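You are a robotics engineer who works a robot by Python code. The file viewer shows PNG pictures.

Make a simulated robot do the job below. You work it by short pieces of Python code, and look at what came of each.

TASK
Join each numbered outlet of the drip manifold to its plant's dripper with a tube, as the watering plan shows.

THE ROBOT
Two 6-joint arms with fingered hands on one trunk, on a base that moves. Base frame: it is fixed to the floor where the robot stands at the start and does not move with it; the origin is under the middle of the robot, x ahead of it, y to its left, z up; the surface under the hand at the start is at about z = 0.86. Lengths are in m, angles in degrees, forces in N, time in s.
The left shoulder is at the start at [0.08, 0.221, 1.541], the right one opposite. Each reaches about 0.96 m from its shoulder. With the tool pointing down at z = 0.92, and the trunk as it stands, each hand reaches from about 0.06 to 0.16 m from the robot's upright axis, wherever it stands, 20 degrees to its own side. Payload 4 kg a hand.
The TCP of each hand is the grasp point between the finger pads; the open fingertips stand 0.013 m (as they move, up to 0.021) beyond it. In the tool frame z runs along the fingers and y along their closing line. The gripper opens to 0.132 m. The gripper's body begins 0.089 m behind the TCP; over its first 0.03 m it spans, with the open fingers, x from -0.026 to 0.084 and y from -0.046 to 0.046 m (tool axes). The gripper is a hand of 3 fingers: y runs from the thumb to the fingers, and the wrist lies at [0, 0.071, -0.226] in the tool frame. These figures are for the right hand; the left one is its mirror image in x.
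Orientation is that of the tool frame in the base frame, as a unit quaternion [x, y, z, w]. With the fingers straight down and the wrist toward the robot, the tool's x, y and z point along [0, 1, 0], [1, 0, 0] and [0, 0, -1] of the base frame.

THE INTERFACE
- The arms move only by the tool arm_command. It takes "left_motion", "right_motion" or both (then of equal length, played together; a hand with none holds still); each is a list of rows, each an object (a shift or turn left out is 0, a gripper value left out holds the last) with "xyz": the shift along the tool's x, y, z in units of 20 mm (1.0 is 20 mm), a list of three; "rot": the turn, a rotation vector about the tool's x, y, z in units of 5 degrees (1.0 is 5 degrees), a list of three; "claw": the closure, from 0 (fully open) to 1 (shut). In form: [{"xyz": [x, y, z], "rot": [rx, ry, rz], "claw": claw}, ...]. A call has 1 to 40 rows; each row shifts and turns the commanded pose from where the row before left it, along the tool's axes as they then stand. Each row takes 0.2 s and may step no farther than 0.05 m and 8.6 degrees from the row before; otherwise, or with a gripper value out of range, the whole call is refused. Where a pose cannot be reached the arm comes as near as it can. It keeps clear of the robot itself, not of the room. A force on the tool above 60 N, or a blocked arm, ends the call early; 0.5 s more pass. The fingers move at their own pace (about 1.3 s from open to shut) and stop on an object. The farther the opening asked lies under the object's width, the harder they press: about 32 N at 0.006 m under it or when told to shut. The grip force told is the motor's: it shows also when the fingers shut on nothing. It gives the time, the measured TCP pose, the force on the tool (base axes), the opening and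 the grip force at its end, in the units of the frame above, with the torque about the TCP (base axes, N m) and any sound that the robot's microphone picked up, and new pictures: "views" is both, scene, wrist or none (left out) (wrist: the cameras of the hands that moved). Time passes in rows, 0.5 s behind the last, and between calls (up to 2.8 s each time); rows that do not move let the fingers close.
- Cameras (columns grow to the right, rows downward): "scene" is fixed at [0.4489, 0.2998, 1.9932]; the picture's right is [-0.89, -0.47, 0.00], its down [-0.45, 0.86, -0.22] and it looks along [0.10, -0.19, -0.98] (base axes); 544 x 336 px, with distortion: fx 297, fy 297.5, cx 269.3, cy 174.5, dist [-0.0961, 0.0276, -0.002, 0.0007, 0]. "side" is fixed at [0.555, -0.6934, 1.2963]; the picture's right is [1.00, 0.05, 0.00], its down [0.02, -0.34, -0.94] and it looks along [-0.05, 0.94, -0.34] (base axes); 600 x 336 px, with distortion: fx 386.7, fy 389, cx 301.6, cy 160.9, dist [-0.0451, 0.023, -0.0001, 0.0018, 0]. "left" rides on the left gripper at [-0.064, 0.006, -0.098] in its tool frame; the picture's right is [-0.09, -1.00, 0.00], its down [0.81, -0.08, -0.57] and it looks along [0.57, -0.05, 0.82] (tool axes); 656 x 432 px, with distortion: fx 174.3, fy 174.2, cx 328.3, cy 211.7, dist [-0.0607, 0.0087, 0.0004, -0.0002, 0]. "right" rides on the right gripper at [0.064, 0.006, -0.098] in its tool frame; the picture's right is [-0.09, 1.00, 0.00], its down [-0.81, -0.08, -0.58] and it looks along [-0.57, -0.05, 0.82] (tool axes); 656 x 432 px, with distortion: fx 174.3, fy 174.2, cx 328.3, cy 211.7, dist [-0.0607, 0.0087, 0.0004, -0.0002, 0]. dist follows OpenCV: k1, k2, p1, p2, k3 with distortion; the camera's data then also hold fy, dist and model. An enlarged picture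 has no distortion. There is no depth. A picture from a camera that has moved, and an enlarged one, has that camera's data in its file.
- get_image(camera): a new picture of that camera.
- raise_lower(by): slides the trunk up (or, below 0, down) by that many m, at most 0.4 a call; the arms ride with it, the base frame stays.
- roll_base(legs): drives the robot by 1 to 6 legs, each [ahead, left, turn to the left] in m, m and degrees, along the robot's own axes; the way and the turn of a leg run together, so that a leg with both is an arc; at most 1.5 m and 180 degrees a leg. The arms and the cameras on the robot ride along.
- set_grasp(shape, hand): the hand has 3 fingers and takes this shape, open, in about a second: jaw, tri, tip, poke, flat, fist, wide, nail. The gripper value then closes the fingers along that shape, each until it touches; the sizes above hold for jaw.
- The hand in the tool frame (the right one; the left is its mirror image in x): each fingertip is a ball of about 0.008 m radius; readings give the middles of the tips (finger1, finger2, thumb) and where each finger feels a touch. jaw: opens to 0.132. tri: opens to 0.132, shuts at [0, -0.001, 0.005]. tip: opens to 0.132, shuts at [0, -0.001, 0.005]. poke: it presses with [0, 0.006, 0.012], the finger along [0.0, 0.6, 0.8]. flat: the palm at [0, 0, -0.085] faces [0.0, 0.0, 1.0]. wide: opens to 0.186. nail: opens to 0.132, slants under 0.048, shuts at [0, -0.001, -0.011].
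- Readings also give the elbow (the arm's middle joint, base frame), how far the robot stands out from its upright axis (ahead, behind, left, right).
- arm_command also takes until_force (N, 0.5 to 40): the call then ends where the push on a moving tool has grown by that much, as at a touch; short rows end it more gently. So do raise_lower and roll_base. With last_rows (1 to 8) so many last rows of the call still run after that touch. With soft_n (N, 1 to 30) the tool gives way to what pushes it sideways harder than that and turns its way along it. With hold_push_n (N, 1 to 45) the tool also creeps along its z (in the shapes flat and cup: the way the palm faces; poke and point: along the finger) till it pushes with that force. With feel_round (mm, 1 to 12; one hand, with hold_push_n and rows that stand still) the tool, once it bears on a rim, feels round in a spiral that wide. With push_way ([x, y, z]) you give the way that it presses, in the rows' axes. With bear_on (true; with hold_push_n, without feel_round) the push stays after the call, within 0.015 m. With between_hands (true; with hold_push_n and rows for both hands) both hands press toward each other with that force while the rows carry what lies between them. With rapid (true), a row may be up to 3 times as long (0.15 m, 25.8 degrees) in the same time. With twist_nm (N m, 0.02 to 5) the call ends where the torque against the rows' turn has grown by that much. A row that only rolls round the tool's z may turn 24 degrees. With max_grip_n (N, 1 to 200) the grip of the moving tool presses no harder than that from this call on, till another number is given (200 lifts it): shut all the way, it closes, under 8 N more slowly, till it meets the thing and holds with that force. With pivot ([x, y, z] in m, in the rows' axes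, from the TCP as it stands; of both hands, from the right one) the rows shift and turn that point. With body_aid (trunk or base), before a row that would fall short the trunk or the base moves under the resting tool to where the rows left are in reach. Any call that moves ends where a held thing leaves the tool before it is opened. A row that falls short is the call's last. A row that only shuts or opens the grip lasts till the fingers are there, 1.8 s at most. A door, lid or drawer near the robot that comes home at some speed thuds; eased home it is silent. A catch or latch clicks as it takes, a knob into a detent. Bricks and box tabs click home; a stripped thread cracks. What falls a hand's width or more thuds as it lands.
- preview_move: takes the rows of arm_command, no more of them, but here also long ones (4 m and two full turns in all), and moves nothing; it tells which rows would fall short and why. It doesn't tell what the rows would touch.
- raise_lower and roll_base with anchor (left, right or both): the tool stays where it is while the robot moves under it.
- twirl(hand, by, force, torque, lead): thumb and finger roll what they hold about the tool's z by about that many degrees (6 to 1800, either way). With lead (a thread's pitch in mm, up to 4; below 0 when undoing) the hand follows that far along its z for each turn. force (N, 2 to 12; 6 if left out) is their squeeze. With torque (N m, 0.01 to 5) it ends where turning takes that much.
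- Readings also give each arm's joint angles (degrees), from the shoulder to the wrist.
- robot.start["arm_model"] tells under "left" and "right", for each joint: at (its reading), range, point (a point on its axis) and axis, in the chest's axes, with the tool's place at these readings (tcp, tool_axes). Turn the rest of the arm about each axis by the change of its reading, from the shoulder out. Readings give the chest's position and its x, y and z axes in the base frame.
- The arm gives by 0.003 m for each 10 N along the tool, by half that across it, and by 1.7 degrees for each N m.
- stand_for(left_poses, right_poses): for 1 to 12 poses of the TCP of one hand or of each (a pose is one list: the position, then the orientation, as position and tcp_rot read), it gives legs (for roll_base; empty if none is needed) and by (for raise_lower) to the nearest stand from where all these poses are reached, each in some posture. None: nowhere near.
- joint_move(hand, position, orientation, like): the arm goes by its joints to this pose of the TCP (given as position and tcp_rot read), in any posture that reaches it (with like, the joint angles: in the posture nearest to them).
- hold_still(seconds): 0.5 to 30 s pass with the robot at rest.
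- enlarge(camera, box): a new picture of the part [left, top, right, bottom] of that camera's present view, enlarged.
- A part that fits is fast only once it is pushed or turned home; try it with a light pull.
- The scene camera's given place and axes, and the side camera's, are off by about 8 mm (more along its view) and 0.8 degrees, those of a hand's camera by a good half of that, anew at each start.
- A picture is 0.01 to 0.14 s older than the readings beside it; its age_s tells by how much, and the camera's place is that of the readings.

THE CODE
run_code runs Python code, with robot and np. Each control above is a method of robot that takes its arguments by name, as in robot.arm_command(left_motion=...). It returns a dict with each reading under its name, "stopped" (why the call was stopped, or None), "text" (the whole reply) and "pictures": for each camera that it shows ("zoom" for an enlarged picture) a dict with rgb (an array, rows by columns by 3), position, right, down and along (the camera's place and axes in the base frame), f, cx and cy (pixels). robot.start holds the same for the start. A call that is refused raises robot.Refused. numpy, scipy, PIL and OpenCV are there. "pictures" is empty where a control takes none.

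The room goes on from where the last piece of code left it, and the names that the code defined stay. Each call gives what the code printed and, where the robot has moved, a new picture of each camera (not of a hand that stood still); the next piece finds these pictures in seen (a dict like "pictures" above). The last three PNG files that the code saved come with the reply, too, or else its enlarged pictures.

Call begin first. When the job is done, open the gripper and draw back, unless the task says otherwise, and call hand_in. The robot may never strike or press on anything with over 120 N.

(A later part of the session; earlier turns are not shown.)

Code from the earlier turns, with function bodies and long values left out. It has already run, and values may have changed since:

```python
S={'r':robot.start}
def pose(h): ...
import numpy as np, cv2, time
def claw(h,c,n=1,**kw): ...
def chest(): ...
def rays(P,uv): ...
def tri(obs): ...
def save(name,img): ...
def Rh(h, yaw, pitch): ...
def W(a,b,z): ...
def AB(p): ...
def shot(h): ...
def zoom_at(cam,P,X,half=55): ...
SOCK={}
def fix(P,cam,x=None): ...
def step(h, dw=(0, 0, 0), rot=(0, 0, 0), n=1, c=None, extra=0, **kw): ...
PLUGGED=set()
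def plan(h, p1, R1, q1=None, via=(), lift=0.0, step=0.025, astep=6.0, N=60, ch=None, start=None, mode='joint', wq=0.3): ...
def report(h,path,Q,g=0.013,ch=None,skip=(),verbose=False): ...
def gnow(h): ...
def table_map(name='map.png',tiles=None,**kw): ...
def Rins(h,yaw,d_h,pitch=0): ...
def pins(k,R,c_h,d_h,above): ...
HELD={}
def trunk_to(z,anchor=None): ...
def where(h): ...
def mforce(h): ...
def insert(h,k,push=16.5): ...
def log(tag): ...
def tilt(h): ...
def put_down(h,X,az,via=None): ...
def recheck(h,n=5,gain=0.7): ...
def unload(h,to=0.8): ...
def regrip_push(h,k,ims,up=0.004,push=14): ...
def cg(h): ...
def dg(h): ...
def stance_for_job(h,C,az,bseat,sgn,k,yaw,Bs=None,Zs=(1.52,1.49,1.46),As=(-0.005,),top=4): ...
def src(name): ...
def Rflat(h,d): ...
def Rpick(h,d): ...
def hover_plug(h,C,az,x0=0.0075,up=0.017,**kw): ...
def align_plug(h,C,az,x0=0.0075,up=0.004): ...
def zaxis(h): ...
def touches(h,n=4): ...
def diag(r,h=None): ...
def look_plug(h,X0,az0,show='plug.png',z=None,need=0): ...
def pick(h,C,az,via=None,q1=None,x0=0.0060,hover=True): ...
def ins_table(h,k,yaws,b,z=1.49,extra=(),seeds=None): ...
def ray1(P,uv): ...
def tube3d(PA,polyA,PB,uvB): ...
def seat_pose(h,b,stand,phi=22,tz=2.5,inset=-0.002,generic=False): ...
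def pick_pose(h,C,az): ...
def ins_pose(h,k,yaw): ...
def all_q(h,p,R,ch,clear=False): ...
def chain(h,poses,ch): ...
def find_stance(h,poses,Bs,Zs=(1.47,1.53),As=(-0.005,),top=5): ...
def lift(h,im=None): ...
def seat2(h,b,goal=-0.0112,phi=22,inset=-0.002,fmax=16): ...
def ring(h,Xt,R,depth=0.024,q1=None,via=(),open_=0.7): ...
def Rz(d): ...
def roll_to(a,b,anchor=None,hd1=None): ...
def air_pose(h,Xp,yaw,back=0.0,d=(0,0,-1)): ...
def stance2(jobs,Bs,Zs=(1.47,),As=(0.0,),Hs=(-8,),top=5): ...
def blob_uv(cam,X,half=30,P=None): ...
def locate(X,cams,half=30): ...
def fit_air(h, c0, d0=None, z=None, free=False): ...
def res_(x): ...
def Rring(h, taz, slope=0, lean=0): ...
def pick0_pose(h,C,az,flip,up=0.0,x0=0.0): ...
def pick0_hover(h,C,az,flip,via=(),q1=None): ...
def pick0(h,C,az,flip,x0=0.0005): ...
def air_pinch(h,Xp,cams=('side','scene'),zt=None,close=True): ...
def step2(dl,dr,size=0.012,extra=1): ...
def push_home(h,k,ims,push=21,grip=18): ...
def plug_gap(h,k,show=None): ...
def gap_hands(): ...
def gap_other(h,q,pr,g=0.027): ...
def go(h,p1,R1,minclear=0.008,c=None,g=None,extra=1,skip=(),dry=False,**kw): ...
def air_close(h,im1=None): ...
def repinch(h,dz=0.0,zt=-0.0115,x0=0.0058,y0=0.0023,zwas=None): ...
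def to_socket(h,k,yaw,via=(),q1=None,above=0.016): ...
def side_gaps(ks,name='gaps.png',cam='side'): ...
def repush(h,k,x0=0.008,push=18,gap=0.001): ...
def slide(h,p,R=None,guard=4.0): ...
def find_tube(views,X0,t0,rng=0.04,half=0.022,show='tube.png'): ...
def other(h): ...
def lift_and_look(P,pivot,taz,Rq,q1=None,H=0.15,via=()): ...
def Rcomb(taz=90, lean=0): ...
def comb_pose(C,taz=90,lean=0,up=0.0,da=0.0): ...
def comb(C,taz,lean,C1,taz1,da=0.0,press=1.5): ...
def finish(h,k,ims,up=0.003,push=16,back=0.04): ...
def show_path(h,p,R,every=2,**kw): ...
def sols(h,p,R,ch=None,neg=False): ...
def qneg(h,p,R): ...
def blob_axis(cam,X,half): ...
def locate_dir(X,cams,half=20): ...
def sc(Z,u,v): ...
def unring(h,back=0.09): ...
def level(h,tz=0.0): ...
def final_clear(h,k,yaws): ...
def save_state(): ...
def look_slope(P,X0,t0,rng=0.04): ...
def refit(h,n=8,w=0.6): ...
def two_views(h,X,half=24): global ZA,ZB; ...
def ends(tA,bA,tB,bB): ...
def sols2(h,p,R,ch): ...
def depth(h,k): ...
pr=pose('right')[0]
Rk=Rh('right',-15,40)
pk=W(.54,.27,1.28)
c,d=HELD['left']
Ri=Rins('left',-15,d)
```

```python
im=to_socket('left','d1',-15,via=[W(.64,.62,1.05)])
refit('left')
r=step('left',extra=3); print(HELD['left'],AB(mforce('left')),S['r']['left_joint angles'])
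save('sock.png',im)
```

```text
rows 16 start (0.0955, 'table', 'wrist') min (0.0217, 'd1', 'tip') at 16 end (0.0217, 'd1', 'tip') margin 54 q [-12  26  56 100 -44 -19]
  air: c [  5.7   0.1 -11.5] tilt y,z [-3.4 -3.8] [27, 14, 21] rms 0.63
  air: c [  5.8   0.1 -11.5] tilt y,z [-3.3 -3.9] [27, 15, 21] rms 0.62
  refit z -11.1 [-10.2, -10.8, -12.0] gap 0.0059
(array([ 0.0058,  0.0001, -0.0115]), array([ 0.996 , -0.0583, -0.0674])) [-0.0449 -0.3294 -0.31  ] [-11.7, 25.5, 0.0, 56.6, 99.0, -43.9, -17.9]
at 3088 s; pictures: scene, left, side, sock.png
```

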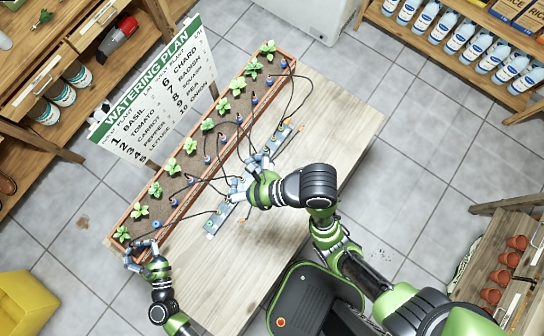

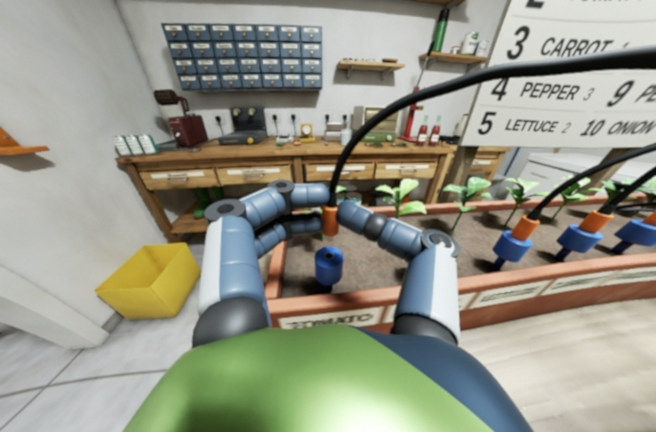

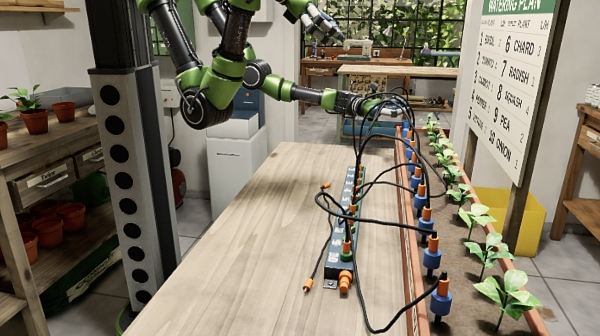

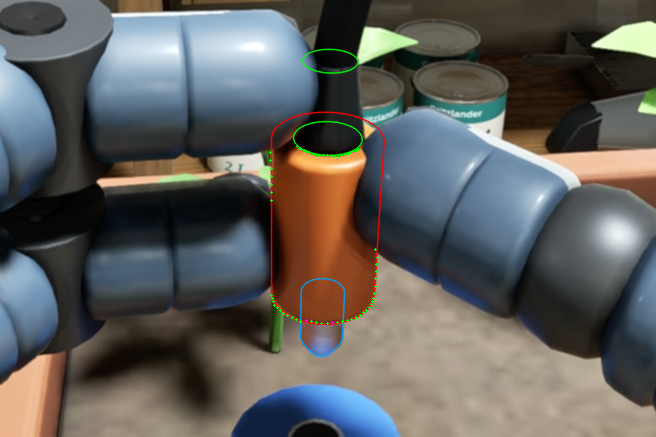

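```python
ims=insert('left','d1')
r=step('left',extra=3); F=mforce('left'); print(depth('left','d1'),AB(F),S['r']['left_joint angles'])
```

```text
hole-tip (a,b,z) mm [ -0.43   0.64 -15.49] hole-known [-1.59  0.61] rad 3.93 rms 0.02 ok lean [0.2 0.7]
  hole-tip (a,b,z) mm [ 0.55 -0.22 -9.03] hole-known [ 1.23 -0.99] rad 3.98 rms 0.02 ok lean [ 0. -0.]
  hole-tip (a,b,z) mm [ 9.96 -1.79 -4.92] hole-known [10.06 -1.27] rad 3.50 rms 0.45 BAD lean [ 0. -0.]
  first touch: depth 2.7 mm [-0.2, 0.3, 1.5] [0.01, 0.03, -0.03] []
2.6769157069773675 [-0.2261 -0.4052  1.18  ] [-11.5, 26.8, 0.0, 51.1, 103.7, -45.0, -23.4]
at 3093 s; pictures: scene, left, side, ins.png
```

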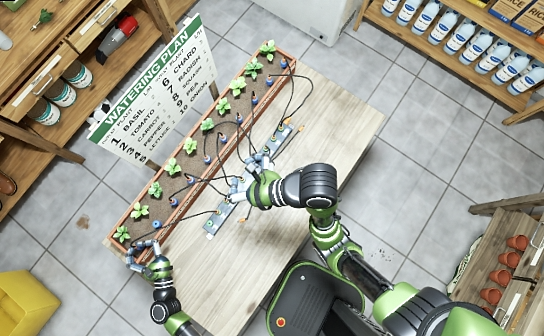

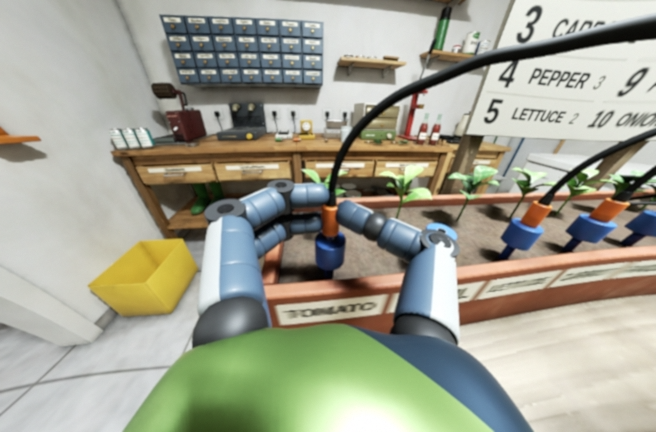

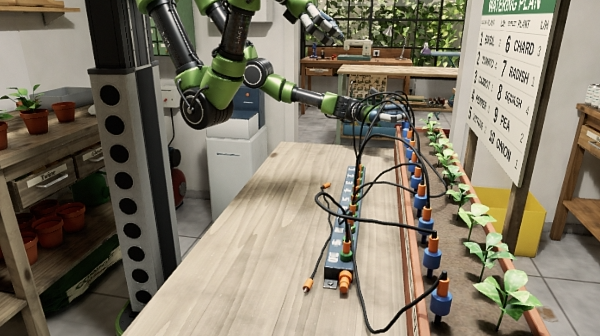

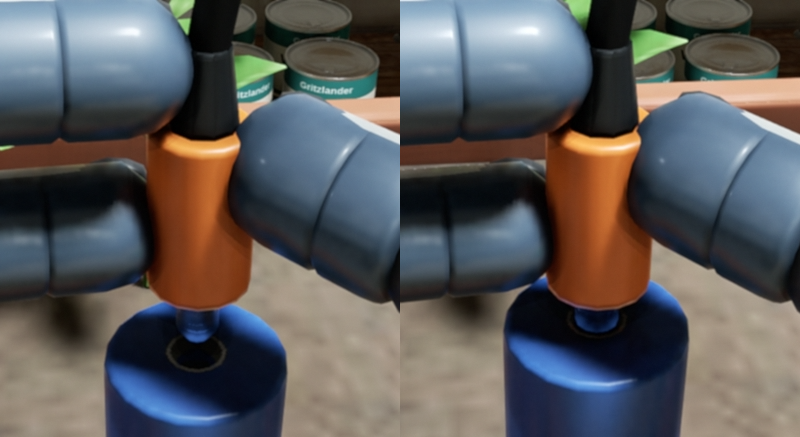

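```python
ok=push_home('left','d1',ims); print(ok)
if ok: finish('left','d1',ims)
print(sorted(PLUGGED))
```

```text
pushed: depth 10.3 mm [-3.0, 0.3, 5.3] [0.02, 0.06, -0.02] ['heard: snap'] stopped in row 22 (left hand): the force on the tool changed by as muc
True
  pull [ 0.22 -0.52 -4.98] []
  plug in tool [  7.7  -0.  -11.9]
  regrip [[-10.8, 5.1, -11.0], [11.4, 7.0, -11.0], [-0.6, -4.8, -12.0]]
  second push [] stopped in row 14 (left hand): the force on the tool changed
  left at [-0.12 -1.23  2.71]
  back None [-0.4, -0.5, 0.1] []
['d1', 'd10', 'd3', 'd4', 'd5', 'd6', 'd7', 'd8', 'd9', 'o10', 'o2', 'o3', 'o4', 'o5', 'o6', 'o7', 'o8', 'o9']
at 3116 s; pictures: scene, left, side, ins.png
```

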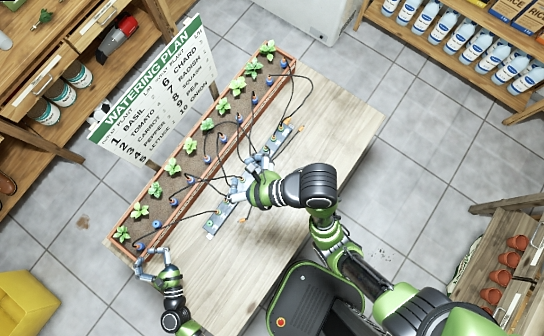

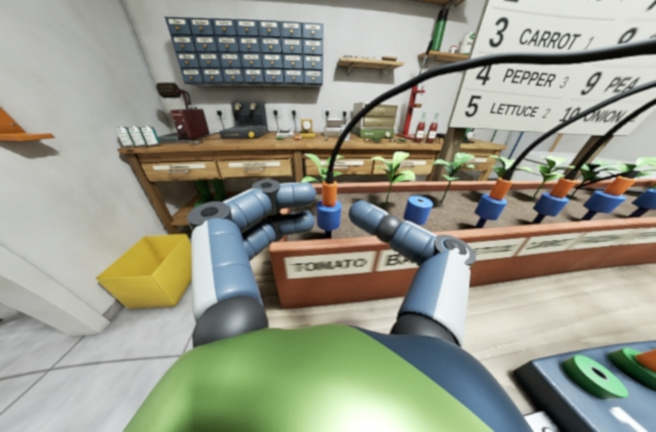

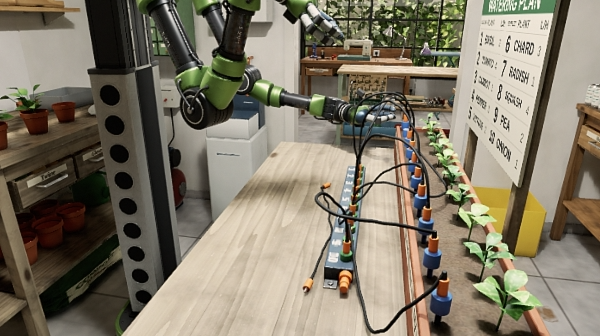

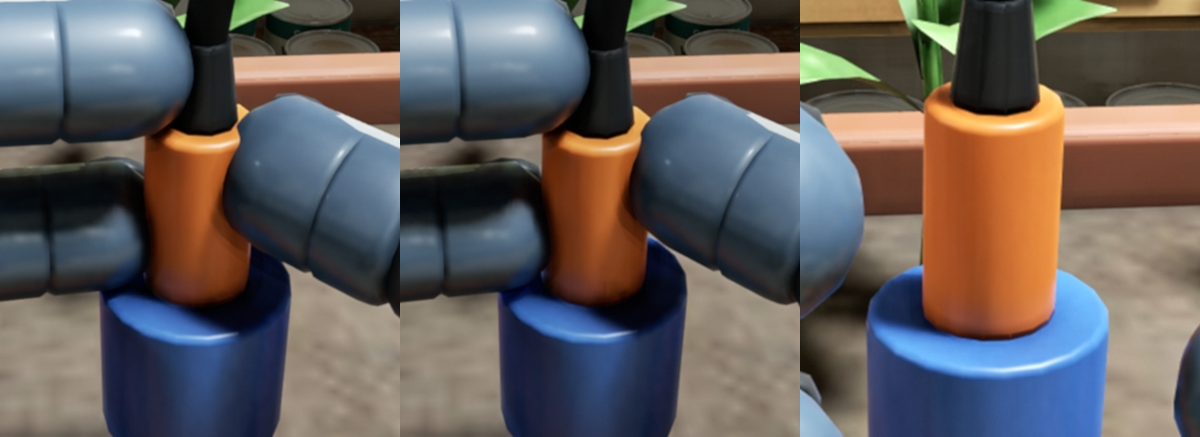

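```python
go('left',W(.55,.68,1.05),Rh('left',-22,6),via=[W(.64,.665,1.025)],step=.012,extra=3)
Ps=fix(shot('side'),'side'); Pc=fix(shot('scene'),'scene'); Pl=fix(shot('left'),'left')
Xm=W(.68,.52,1.02)
ZS=fix(zoom_at('side',Ps,Xm,50),'side'); ZC=fix(zoom_at('scene',Pc,Xm,55),'scene')
save('a.png',ZS['rgb']); save('b.png',ZC['rgb'])
print(ZS['rgb'].shape,ZC['rgb'].shape)
```

```text
rows 15 start (0.0237, 'planter', 'dj') min (0.0293, 'planter', 'dj') at 1 end (0.1485, 'table', 'wrist') margin 41 q [ -2  -6 106  79 -61  17]
(332, 600, 3) (333, 544, 3)
at 3120 s; pictures: scene, left, side, a.png, b.png
```

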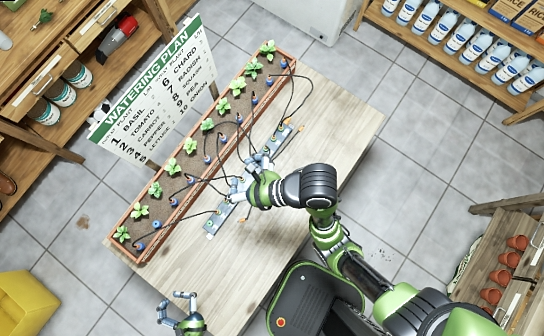

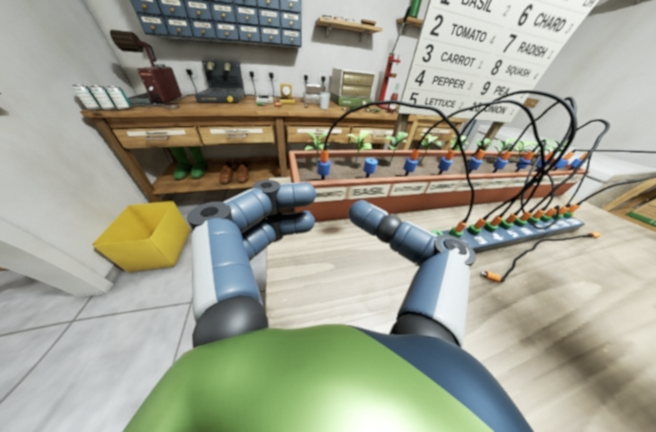

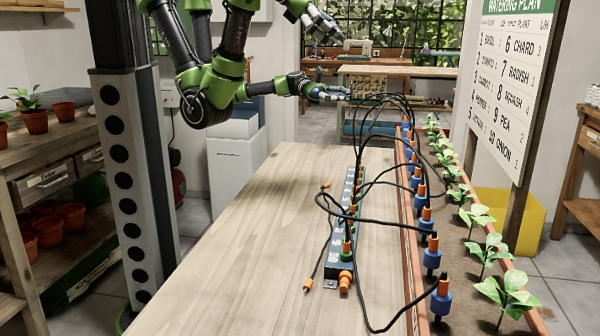

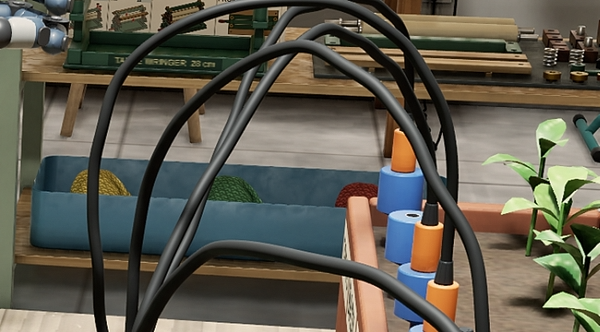

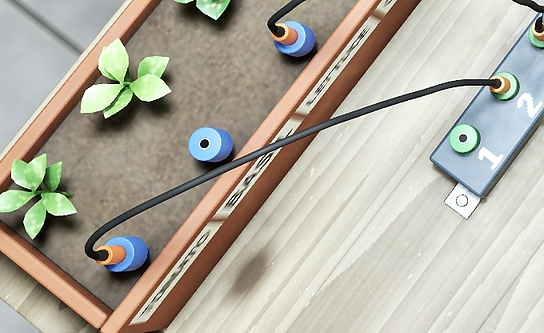

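```python
cs=np.array([(104,256),(92,252),(89,243),(100,228),(150,202),(220,172),(300,133),(380,105),(460,87),(497,83)],float)
tt=np.linspace(0,len(cs)-1,400); cd=np.c_[np.interp(tt,np.arange(len(cs)),cs[:,0]),np.interp(tt,np.arange(len(cs)),cs[:,1])]
rc=rays(ZC,cd); oc=np.array(ZC['position']); ol=np.array(Pl['position'])
ARCH=[]
for u in [(328,138),(335,122),(347,112),(360,106),(378,102),(395,102),(412,105),(430,109),(445,117),(455,127),(463,143),(467,160),(473,195),(466,220)]:
    rl=rays(Pl,np.array([u],float))[0]; n=np.cross(rc,rl); dist=np.abs(n@(oc-ol))/np.linalg.norm(n,axis=1); i=np.argmin(dist)
    Xq=np.array(tri([(ZC,tuple(cd[i])),(Pl,u)])); ARCH.append(Xq); print(u,np.round(AB(Xq),3),round(dist[i]*1000,1))
print(AB(SOCK['d2']),AB(SOCK['o1']))
```

```text
(328, 138) [0.747 0.635 1.03 ] 0.0
(335, 122) [0.731 0.63  1.06 ] 0.7
(347, 112) [0.731 0.613 1.074] 0.0
(360, 106) [0.722 0.598 1.085] 0.0
(378, 102) [0.71  0.577 1.093] 0.2
(395, 102) [0.698 0.558 1.097] 0.2
(412, 105) [0.686 0.538 1.097] 0.4
(430, 109) [0.675 0.517 1.096] 0.2
(445, 117) [0.665 0.496 1.089] 0.2
(455, 127) [0.657 0.479 1.079] 0.4
(463, 143) [0.648 0.46  1.061] 0.1
(467, 160) [0.639 0.444 1.038] 0.1
(473, 195) [0.619 0.41  0.985] 0.1
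(466, 220) [0.61  0.394 0.932] 0.2
[0.741  0.5465 0.9906] [0.6104 0.4429 0.9048]
at 3120 s; pictures: none, as the robot has not moved
```

```python
go('left',W(.46,.70,1.10),Rh('left',-10,30),step=.015)
trunk_to(1.54)
roll_to(-.08,.40,hd1=0)
print(AB(pose('left')[0]),AB(pose('right')[0]),S['r']['left_joint angles'])
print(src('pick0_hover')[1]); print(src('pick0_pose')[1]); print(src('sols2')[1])
img,g,Zs=table_map()
```

```text
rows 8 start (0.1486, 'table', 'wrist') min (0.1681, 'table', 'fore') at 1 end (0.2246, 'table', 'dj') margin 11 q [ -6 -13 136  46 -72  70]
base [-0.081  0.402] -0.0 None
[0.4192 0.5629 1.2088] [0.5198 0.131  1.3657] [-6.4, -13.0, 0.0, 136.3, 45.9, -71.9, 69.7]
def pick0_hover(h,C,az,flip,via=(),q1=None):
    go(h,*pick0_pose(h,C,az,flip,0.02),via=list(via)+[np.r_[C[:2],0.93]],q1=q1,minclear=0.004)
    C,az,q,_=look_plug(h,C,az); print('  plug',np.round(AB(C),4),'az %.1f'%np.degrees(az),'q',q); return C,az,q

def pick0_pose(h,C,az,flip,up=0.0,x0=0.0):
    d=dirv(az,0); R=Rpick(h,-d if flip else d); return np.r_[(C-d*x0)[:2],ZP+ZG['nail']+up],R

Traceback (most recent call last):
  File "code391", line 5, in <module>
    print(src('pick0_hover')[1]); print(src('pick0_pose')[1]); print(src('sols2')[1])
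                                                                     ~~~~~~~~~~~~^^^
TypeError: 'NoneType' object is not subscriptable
at 3126 s; pictures: scene, right, left, side
```

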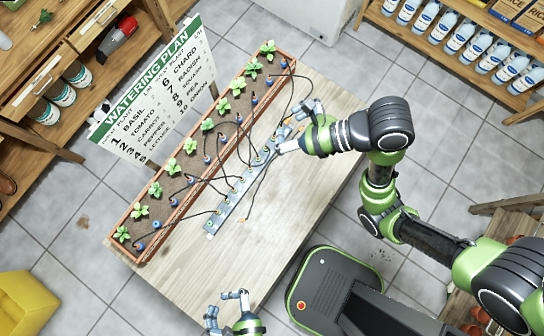

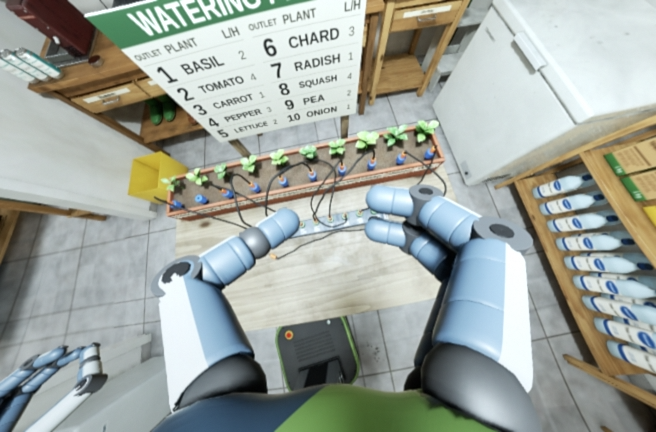

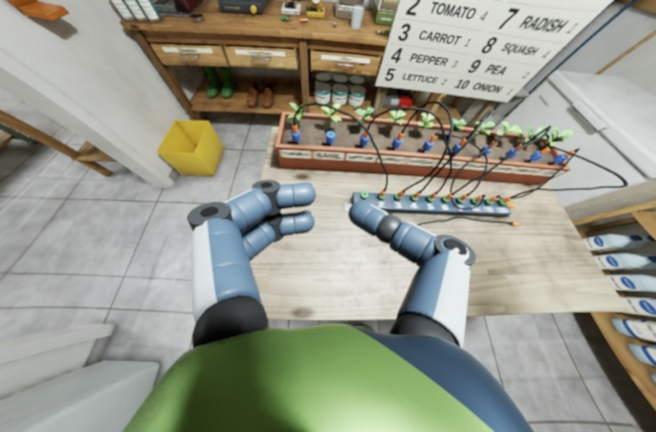

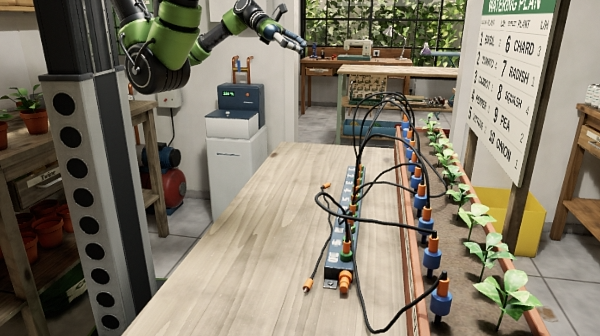

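```python
img,g,Zs=table_map()
```

```text
at 3126 s; pictures: map.png
```

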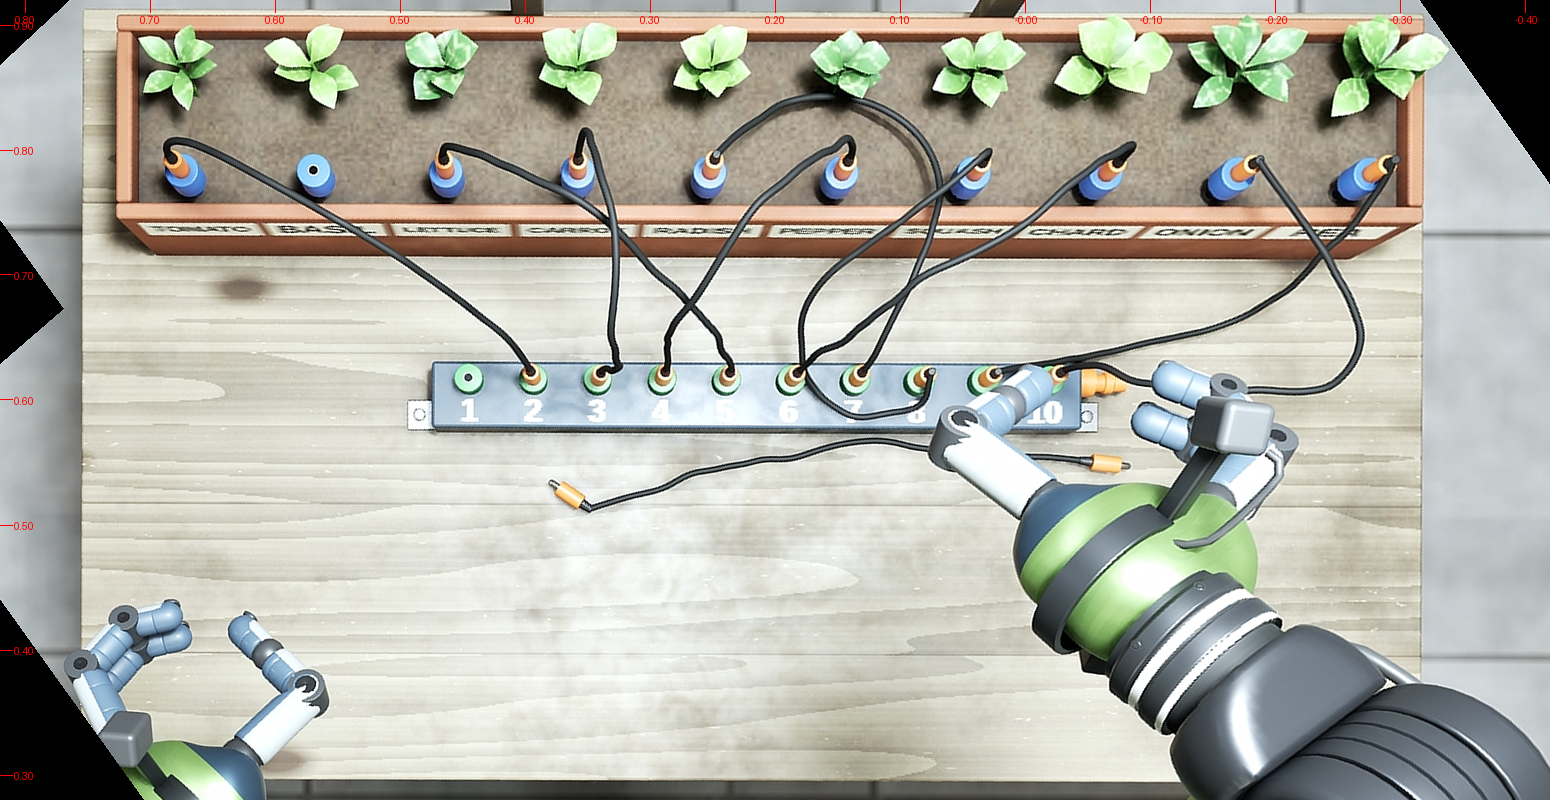

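```python
C=W(.525,.365,.8665); az=np.radians(56-7.95)
for up in (.12,.02,0):
    p,R=pick0_pose('left',C,az,True,up)
    try: print(up,np.round(AB(p),3),[(round(s,1),np.round(q).tolist()) for s,q in all_q('left',p,R,chest())])
    except Exception as e: print(up,e)
ph,Rhi=pick0_pose('left',W(.47,.42,.8665),az,True,.14)
go('left',ph,Rhi,q1=qneg('left',ph,Rhi),astep=7.5,N=90,dry=True);
```

```text
0.12 [0.525 0.365 0.979] [(np.float64(4.1), [-32.0, 28.0, 0.0, 65.0, 8.0, -53.0, 168.0])]
0.02 [0.525 0.365 0.879] [(np.float64(9.4), [-32.0, 34.0, 0.0, 38.0, 12.0, -32.0, 163.0])]
0 [0.525 0.365 0.859] [(np.float64(7.5), [-32.0, 38.0, 0.0, 26.0, 15.0, -25.0, 159.0])]
[0.419 0.563 1.209] z [ 0.85 -0.15 -0.5 ] [ -6 -13 136  46 -72  70] (0.3335, 'table', 'dj')
[0.423 0.553 1.195] z [ 0.81 -0.13 -0.57] [ -9 -11 135  43 -72  78] (0.319, 'table', 'dj')
[0.427 0.542 1.178] z [ 0.75 -0.11 -0.65] [-12  -9 133  39 -72  87] (0.3025, 'table', 'dj')
[0.43  0.531 1.162] z [ 0.69 -0.09 -0.72] [-15  -7 130  36 -72  95] (0.2865, 'table', 'dj')
[0.434 0.52  1.146] z [ 0.61 -0.07 -0.79] [-17  -5 127  32 -72 104] (0.2709, 'table', 'dj')
[0.438 0.509 1.129] z [ 0.54 -0.05 -0.84] [-19  -2 124  29 -72 112] (0.2557, 'table', 'dj')
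[0.442 0.498 1.113] z [ 0.46 -0.03 -0.89] [-21   0 120  26 -71 119] (0.2409, 'table', 'dj')
[0.447 0.485 1.094] z [ 0.38 -0.01 -0.93] [-23   3 115  23 -71 127] (0.2242, 'table', 'dj')
[0.451 0.472 1.076] z [ 0.29  0.   -0.96] [-24   5 110  20 -70 135] (0.2031, 'po2', 'dj')
[0.456 0.46  1.057] z [ 0.21  0.01 -0.98] [-26   8 105  18 -69 143] (0.1807, 'po2', 'dj')
[0.46  0.447 1.038] z [ 0.13  0.01 -0.99] [-27  10 100  15 -68 150] (0.1587, 'po2', 'dj')
[0.465 0.434 1.02 ] z [ 0.07  0.01 -1.  ] [-28  12  94  12 -66 158] (0.1377, 'po2', 'dj')
[0.469 0.422 1.001] z [ 0.01  0.   -1.  ] [-29  15  88   9 -64 165] (0.1179, 'po2', 'dj')
[0.47  0.42  0.999] z [ 0.  0. -1.] [-29  15  88   9 -63 166] (0.1155, 'po2', 'dj')
rows 13 start (0.3335, 'table', 'dj') min (0.1155, 'po2', 'dj') at 13 end (0.1155, 'po2', 'dj') margin 6 q [-29  15  88   9 -63 166]
every row is in reach
left fingertips at the last pose, as now bent (base frame): [[0.518, 0.372, 1.01], [0.502, 0.354, 1.01], [0.54, 0.336, 1.011]]
at 3126 s; pictures: scene, side
```

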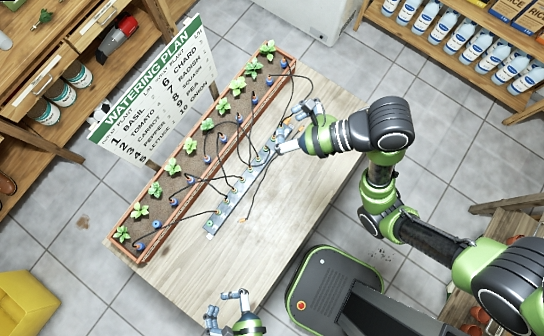

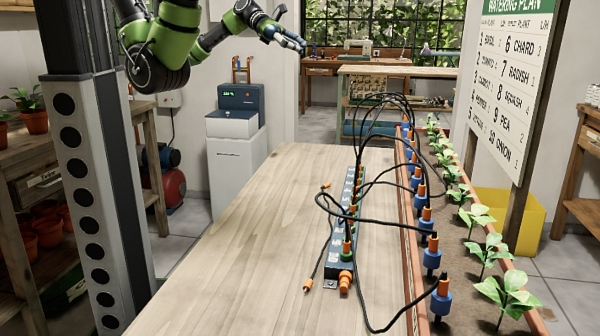

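```python
roll_to(-.07,.33,hd1=0)
trunk_to(1.515)
print(AB(pose('right')[0]))
for up in (.12,.02,0):
    p,R=pick0_pose('left',C,az,True,up)
    try: print(up,np.round(AB(p),3),[(round(s,1),np.round(q).tolist()) for s,q in all_q('left',p,R,chest())])
    except Exception as e: print(up,e)
claw('left',.83,n=2)
ph,Rhi=pick0_pose('left',W(.50,.37,.8665),az,True,.11)
go('left',ph,Rhi,q1=qneg('left',ph,Rhi),astep=7.5,N=90)
p,R=pick0_pose('left',C,az,True,.0); go('left',p,R,via=[np.r_[C[:2],.93]],step=.03,dry=True);
```

```text
base [-0.072  0.333] -0.0 None
[0.5296 0.0596 1.3413]
0.12 [0.525 0.365 0.979] [(np.float64(10.3), [-26.0, 22.0, 0.0, 78.0, 12.0, -62.0, 162.0])]
0.02 [0.525 0.365 0.879] [(np.float64(15.4), [-26.0, 23.0, 0.0, 59.0, 15.0, -44.0, 157.0])]
0 [0.525 0.365 0.859] [(np.float64(17.1), [-26.0, 25.0, 0.0, 53.0, 16.0, -40.0, 155.0]), (np.float64(0.3), [-26.0, 25.0, 0.0, 53.0, -164.0, 40.0, -25.0])]
rows 12 start (0.3077, 'table', 'dj') min (0.0737, 'po3', 'dj') at 12 end (0.0737, 'po3', 'dj') margin 10 q [-26  17  84  11 -63 162]
[0.499 0.371 0.971] z [-0.  0. -1.] [-26  17  85  11 -63 162] (0.0758, 'po3', 'dj')
[0.514 0.368 0.948] z [-0. -0. -1.] [-26  19  78  12 -58 161] (0.0514, 'po3', 'dj')
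[0.525 0.365 0.921] z [-0. -0. -1.] [-26  21  70  13 -53 159] (0.0294, 'po3', 'mj')
[0.525 0.365 0.893] z [-0. -0. -1.] [-26  22  64  14 -48 158] (0.0178, 'manifold', 'dj')
[0.525 0.365 0.865] z [-0. -0. -1.] [-26  23  57  15 -43 156] (0.0015, 'manifold', 'mid')
[0.525 0.365 0.859] z [ 0.  0. -1.] [-26  23  56  16 -41 156] (-0.002, 'manifold', 'mid')
rows 5 start (0.0758, 'po3', 'dj') min (-0.002, 'manifold', 'mid') at 5 end (-0.002, 'manifold', 'mid') margin 11 q [-26  23  56  16 -41 156]
every row is in reach
left fingertips at the last pose, as now bent (base frame): [[0.566, 0.31, 0.868], [0.55, 0.292, 0.868], [0.588, 0.275, 0.869]]
at 3133 s; pictures: scene, right, left, side
```

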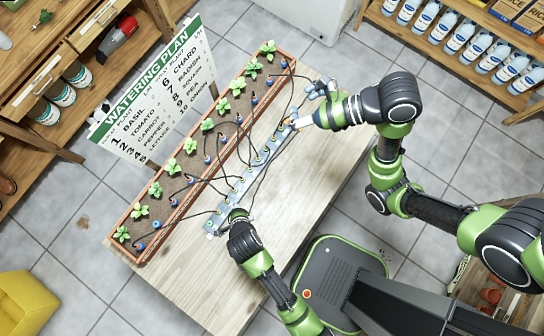

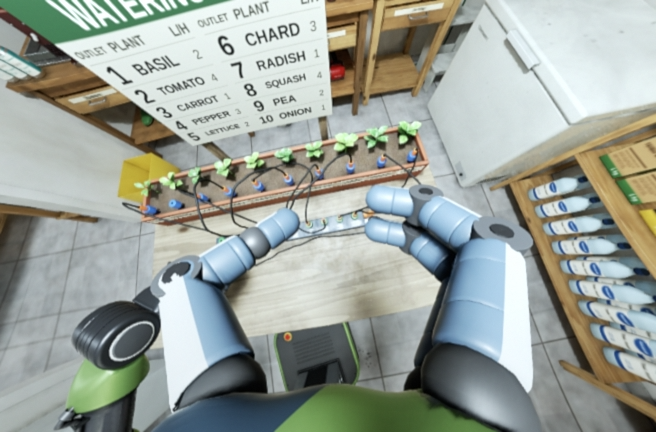

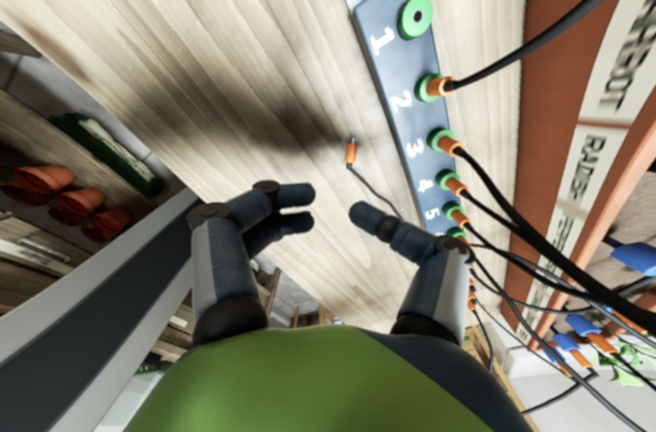

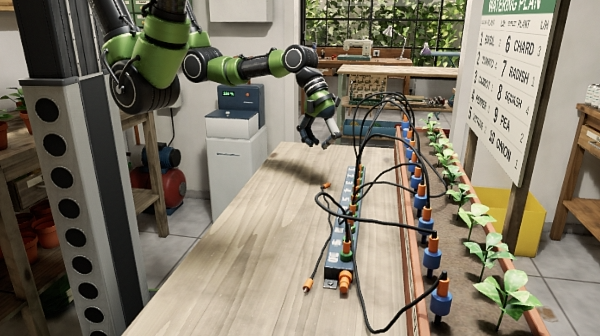

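```python
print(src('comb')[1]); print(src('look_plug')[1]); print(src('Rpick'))
for da in (0,.01,.02,.03):
    p,R=pick0_pose('left',C-W(da,0,0),az,True,.0); path,Q=plan('left',p,R,via=[np.r_[C[:2],.93]],step=.03); print(da,report('left',path,Q,gnow('left'),verbose=False))
```

```text
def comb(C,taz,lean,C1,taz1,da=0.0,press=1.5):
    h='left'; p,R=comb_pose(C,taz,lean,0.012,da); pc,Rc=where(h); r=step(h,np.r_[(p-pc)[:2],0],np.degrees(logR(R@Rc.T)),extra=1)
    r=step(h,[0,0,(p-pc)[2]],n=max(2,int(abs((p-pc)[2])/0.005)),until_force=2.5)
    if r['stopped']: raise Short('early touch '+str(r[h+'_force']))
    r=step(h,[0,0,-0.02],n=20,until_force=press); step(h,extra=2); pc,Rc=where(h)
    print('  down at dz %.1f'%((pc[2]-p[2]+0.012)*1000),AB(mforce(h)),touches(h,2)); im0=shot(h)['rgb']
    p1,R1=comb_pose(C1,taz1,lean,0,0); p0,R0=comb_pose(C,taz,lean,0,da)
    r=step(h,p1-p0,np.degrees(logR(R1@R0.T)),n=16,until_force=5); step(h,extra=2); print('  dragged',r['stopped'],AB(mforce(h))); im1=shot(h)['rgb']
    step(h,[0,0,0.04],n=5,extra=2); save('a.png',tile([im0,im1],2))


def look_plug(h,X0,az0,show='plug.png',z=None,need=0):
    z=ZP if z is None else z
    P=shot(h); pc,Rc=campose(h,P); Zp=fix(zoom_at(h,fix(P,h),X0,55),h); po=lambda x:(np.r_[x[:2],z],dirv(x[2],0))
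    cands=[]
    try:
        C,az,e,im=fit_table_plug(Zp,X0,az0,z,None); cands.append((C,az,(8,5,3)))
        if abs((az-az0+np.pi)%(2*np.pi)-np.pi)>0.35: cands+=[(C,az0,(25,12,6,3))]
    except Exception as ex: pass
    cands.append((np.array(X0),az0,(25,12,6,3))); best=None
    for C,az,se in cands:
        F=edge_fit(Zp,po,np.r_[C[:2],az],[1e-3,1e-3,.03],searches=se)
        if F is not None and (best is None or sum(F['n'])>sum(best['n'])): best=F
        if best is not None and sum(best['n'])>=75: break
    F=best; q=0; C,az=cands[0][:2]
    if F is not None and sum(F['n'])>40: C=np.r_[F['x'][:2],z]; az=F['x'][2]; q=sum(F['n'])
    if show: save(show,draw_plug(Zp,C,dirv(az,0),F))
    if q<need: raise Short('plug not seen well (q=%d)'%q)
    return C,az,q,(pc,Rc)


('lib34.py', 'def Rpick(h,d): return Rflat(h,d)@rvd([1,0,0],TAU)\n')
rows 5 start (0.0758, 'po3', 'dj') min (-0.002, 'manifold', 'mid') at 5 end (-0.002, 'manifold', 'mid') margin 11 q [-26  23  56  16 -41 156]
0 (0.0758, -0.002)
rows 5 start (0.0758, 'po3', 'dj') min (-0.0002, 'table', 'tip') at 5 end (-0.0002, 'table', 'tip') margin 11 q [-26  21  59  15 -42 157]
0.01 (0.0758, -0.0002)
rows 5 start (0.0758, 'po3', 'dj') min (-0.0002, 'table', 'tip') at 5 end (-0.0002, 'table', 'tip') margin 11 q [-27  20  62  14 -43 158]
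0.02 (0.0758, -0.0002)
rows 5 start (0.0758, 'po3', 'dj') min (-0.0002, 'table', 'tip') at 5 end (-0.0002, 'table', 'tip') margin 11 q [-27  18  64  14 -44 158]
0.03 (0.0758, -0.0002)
at 3133 s; pictures: none, as the robot has not moved
```

```python
C,az,q=pick0_hover('left',C,az,True)
print(np.degrees(az)+7.95,S['r']['left_finger_gap'],S['r']['left_joint angles'])
```

```text
rows 5 start (0.0758, 'po3', 'dj') min (0.0066, 'manifold', 'dj') at 5 end (0.0066, 'manifold', 'dj') margin 11 q [-26  22  61  14 -45 157]
  plug [0.525  0.3658 0.8665] az 47.8 q 60
55.706995277037805 0.023 [-26.0, 22.6, 0.0, 60.3, 14.1, -44.7, 157.6]
at 3135 s; pictures: scene, left, side, plug.png
```

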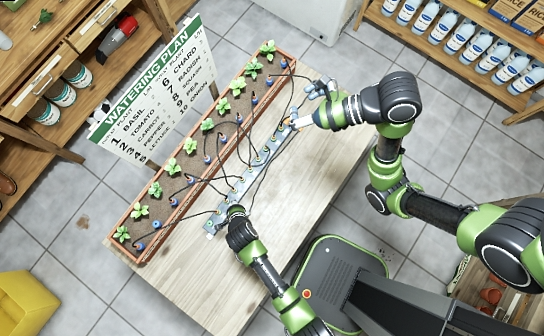

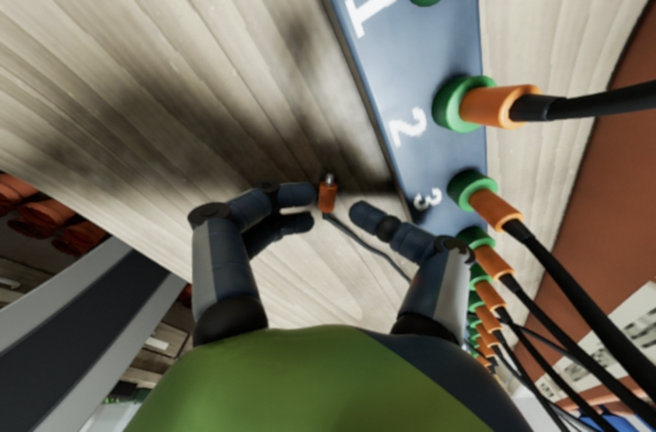

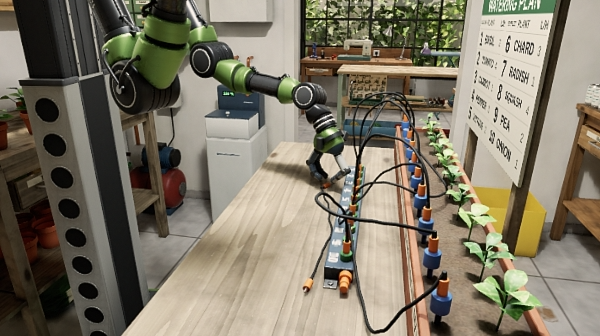

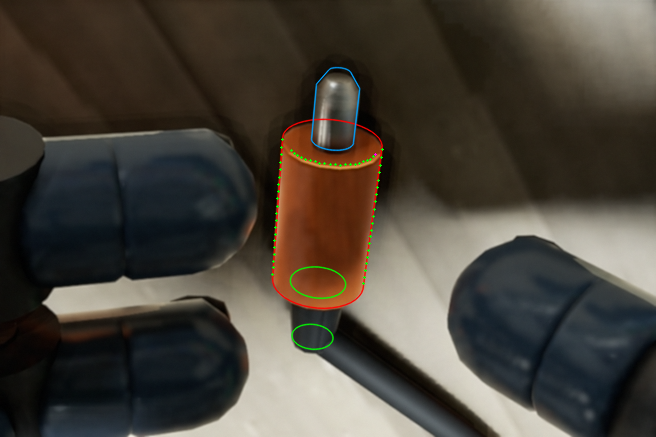

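```python
u=W(-.826,.563,0)
claw('left',.86,n=2,max_grip_n=3)
p,R=pick0_pose('left',C,az,True,.004); pc,Rc=where('left')
step('left',np.r_[(p+u*.002-pc)[:2],0],extra=1)
r=step('left',[0,0,(p-pc)[2]],n=10,until_force=2); print(r['stopped'],r['left_force'])
if not r['stopped']:
    r=step('left',u*.012,n=6,until_force=2); print(r['stopped'],r['left_force'])
    r=step('left',[0,0,-.002],n=2,until_force=2)
    r=step('left',u*.018,n=9,until_force=2); print(r['stopped'],r['left_force'])
    step('left',-u*.003,extra=1); claw('left',.83,n=2)
    step('left',[0,0,.018],n=4,extra=2)
    C,az,q,_=look_plug('left',C+u*.028,az); print(AB(C),np.degrees(az)+7.95,q)
```

```text
None [-0.9, 0.5, 0.0]
None [0.3, 0.5, -0.2]
None [-0.5, 0.2, -0.1]
[0.5013 0.3662 0.8665] 111.96381611582413 53
at 3146 s; pictures: scene, left, side, plug.png
```

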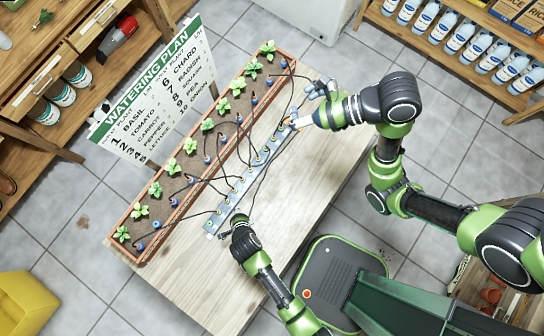

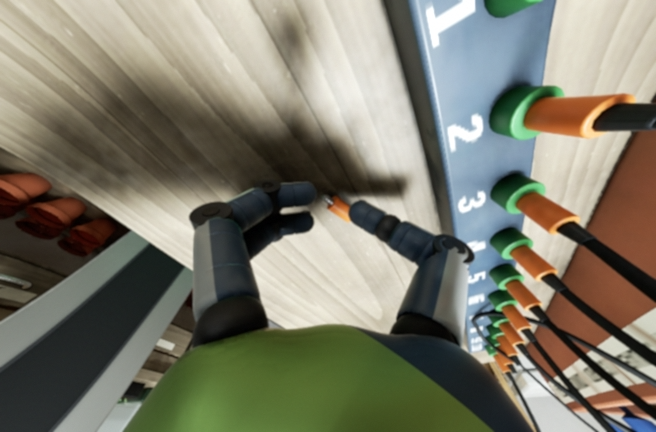

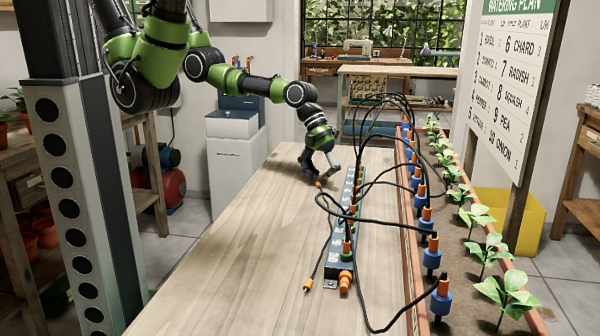

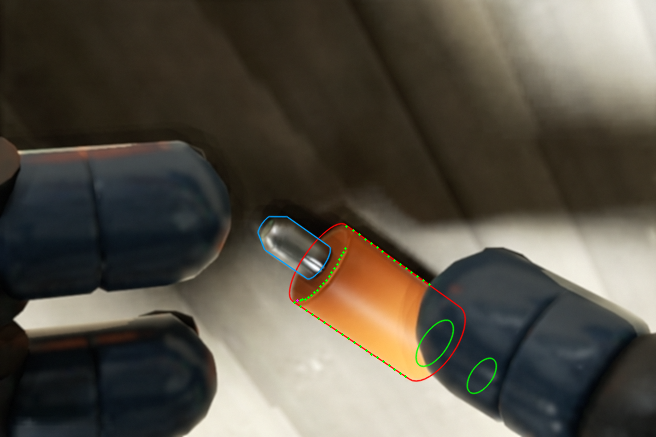

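```python
go('left',W(.45,.46,1.05),pose('left')[1],via=[W(.49,.39,.94)],step=.015)
for up in (.12,.02,0):
    p,R=pick0_pose('left',C,az,True,up)
    try: print(up,np.round(AB(p),3),[(round(s,1),np.round(q).tolist()) for s,q in all_q('left',p,R,chest())])
    except Exception as e: print(up,e)
ph,Rhi=pick0_pose('left',W(.46,.42,.8665),az,True,.16)
go('left',ph,Rhi,q1=qneg('left',ph,Rhi),via=[W(.45,.50,1.12)],astep=7.5,N=90,dry=True);
```

```text
rows 15 start (0.0193, 'table', 'tip') min (0.0324, 'table', 'tip') at 1 end (0.1703, 'po2', 'dj') margin 13 q [-17   9 109  16 -81 158]
0.12 [0.501 0.366 0.979] [(np.float64(13.5), [-34.0, 21.0, 0.0, 80.0, 150.0, 73.0, 49.0]), (np.float64(21.4), [-34.0, 21.0, 0.0, 80.0, -30.0, -73.0, -131.0])]
0.02 [0.501 0.366 0.879] [(np.float64(17.7), [-34.0, 22.0, 0.0, 61.0, 146.0, 58.0, 59.0]), (np.float64(21.4), [-34.0, 22.0, 0.0, 61.0, -34.0, -58.0, -121.0])]
0 [0.501 0.366 0.859] [(np.float64(19.2), [-34.0, 23.0, 0.0, 56.0, 145.0, 55.0, 62.0]), (np.float64(21.4), [-34.0, 23.0, 0.0, 56.0, -35.0, -55.0, -118.0])]
[0.45  0.46  1.052] z [ 0.01  0.   -1.  ] [-17   9 109  16 -81 158] (0.1722, 'po2', 'dj')
[0.45  0.463 1.056] z [ 0.06  0.07 -1.  ] [-18   9 110  14 -81 152] (0.1762, 'po2', 'dj')
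[0.45  0.465 1.06 ] z [ 0.11  0.13 -0.99] [-19   8 111  13 -82 147] (0.1801, 'po2', 'dj')
[0.45  0.467 1.064] z [ 0.17  0.18 -0.97] [-21   7 113  11 -83 141] (0.184, 'po2', 'dj')
[0.45  0.47  1.068] z [ 0.24  0.23 -0.94] [-22   7 114  10 -83 135] (0.1879, 'po2', 'dj')
[0.45  0.472 1.072] z [ 0.3   0.27 -0.91] [-23   6 115   9 -84 129] (0.1918, 'po2', 'dj')
[0.45  0.474 1.076] z [ 0.36  0.31 -0.88] [-24   5 116   7 -84 123] (0.1956, 'po2', 'dj')
[0.45  0.477 1.08 ] z [ 0.43  0.33 -0.84] [-25   4 117   6 -84 117] (0.1994, 'po2', 'dj')
[0.45  0.479 1.084] z [ 0.49  0.35 -0.8 ] [-26   3 118   5 -84 111] (0.2031, 'po2', 'dj')
[0.45  0.481 1.088] z [ 0.56  0.36 -0.75] [-27   1 119   4 -85 105] (0.2069, 'po2', 'dj')
[0.45  0.484 1.092] z [ 0.62  0.36 -0.7 ] [-27   0 120   3 -85  98] (0.2107, 'po2', 'dj')
[0.45  0.486 1.096] z [ 0.67  0.35 -0.65] [-27  -1 121   2 -85  92] (0.2145, 'po2', 'dj')
[0.45  0.488 1.1  ] z [ 0.73  0.33 -0.6 ] [-27  -3 122   1 -85  85] (0.2182, 'table', 'dj')
[0.45  0.491 1.104] z [ 0.77  0.31 -0.55] [-27  -4 123   0 -84  78] (0.2184, 'table', 'dj')
[0.45  0.493 1.108] z [ 0.82  0.27 -0.51] [-27  -5 124  -1 -84  71] (0.2188, 'table', 'dj')
[0.45  0.495 1.112] z [ 0.86  0.23 -0.46] [-26  -7 125  -1 -84  63] (0.2183, 'table', 'mj')
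[0.45  0.498 1.116] z [ 0.89  0.19 -0.42] [-26  -8 126  -2 -84  56] (0.2175, 'table', 'mj')
[0.45 0.5  1.12] z [ 0.91  0.14 -0.38] [-25  -9 127  -2 -84  48] (0.2171, 'table', 'mj')
[0.45  0.497 1.116] z [ 0.93  0.08 -0.35] [-24 -10 127  -3 -83  41] (0.2102, 'table', 'mj')
[0.451 0.494 1.113] z [ 0.94  0.02 -0.33] [-24 -11 126  -3 -82  34] (0.2036, 'table', 'mj')
[0.451 0.491 1.109] z [ 0.95 -0.05 -0.31] [-23 -12 126  -4 -81  26] (0.1978, 'table', 'mj')
[0.451 0.489 1.106] z [ 0.95 -0.11 -0.3 ] [-22 -12 125  -4 -80  19] (0.1927, 'table', 'mj')
[0.452 0.486 1.102] z [ 0.94 -0.17 -0.29] [-21 -13 125  -5 -79  11] (0.1884, 'table', 'mj')
[0.452 0.483 1.098] z [ 0.93 -0.24 -0.29] [-20 -13 124  -5 -79   4] (0.1849, 'table', 'mj')
[0.453 0.48  1.095] z [ 0.91 -0.3  -0.3 ] [-19 -13 124  -5 -79  -4] (0.1822, 'table', 'mj')
[0.453 0.477 1.091] z [ 0.88 -0.36 -0.32] [-18 -13 123  -6 -78 -11] (0.1802, 'table', 'mj')
[0.453 0.474 1.088] z [ 0.85 -0.41 -0.34] [-18 -12 123  -6 -78 -19] (0.1789, 'table', 'mj')
[0.454 0.471 1.084] z [ 0.81 -0.46 -0.36] [-17 -11 122  -7 -78 -26] (0.1784, 'table', 'mj')
[0.454 0.469 1.08 ] z [ 0.77 -0.51 -0.39] [-16 -11 122  -7 -78 -34] (0.1785, 'table', 'mj')
[0.454 0.466 1.077] z [ 0.72 -0.54 -0.43] [-16 -10 121  -8 -79 -41] (0.1792, 'table', 'mj')
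[0.455 0.463 1.073] z [ 0.67 -0.57 -0.47] [-15  -9 120  -9 -79 -48] (0.1803, 'table', 'mj')
[0.455 0.46  1.069] z [ 0.62 -0.59 -0.52] [-15  -7 120  -9 -79 -55] (0.1809, 'table', 'dj')
[0.455 0.457 1.066] z [ 0.56 -0.61 -0.56] [-15  -6 119 -10 -80 -62] (0.1808, 'table', 'dj')
[0.456 0.454 1.062] z [ 0.51 -0.61 -0.61] [-16  -5 118 -11 -80 -69] (0.1809, 'table', 'dj')
[0.456 0.451 1.059] z [ 0.45 -0.6  -0.66] [-16  -3 117 -12 -81 -75] (0.181, 'table', 'dj')
[0.456 0.449 1.055] z [ 0.39 -0.59 -0.71] [-17  -2 116 -13 -81 -82] (0.1812, 'table', 'dj')
[0.457 0.446 1.051] z [ 0.34 -0.56 -0.76] [-18   0 115 -14 -81 -88] (0.1813, 'table', 'dj')
[0.457 0.443 1.048] z [ 0.28 -0.53 -0.8 ] [-19   1 113 -16 -82 -94] (0.1808, 'table', 'tip')
[0.458 0.44  1.044] z [ 0.23 -0.49 -0.84] [ -20    3  112  -17  -82 -100] (0.1787, 'table', 'tip')
[0.458 0.437 1.041] z [ 0.18 -0.43 -0.88] [ -21    4  111  -18  -82 -106] (0.1745, 'po2', 'tip')
[0.458 0.434 1.037] z [ 0.14 -0.38 -0.92] [ -22    6  109  -20  -82 -112] (0.1702, 'po2', 'tip')
[0.459 0.431 1.033] z [ 0.1  -0.31 -0.95] [ -24    7  107  -21  -82 -118] (0.1644, 'po2', 'dj')
[0.459 0.429 1.03 ] z [ 0.07 -0.24 -0.97] [ -25    8  105  -23  -82 -123] (0.158, 'po2', 'dj')
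[0.459 0.426 1.026] z [ 0.04 -0.16 -0.99] [ -27   10  103  -24  -82 -129] (0.1517, 'po2', 'dj')
[0.46  0.423 1.022] z [ 0.02 -0.08 -1.  ] [ -28   11  101  -25  -81 -134] (0.1454, 'po2', 'dj')
[0.46  0.42  1.019] z [ 0.  0. -1.] [ -30   12   99  -27  -81 -139] (0.1393, 'po2', 'dj')
rows 45 start (0.1722, 'po2', 'dj') min (0.1393, 'po2', 'dj') at 45 end (0.1393, 'po2', 'dj') margin 20 q [ -30   12   99  -27  -81 -139]
every row is in reach
left fingertips at the last pose, as now bent (base frame): [[0.491, 0.367, 1.042], [0.505, 0.351, 1.052], [0.528, 0.383, 1.042]]
at 3150 s; pictures: scene, left, side
```

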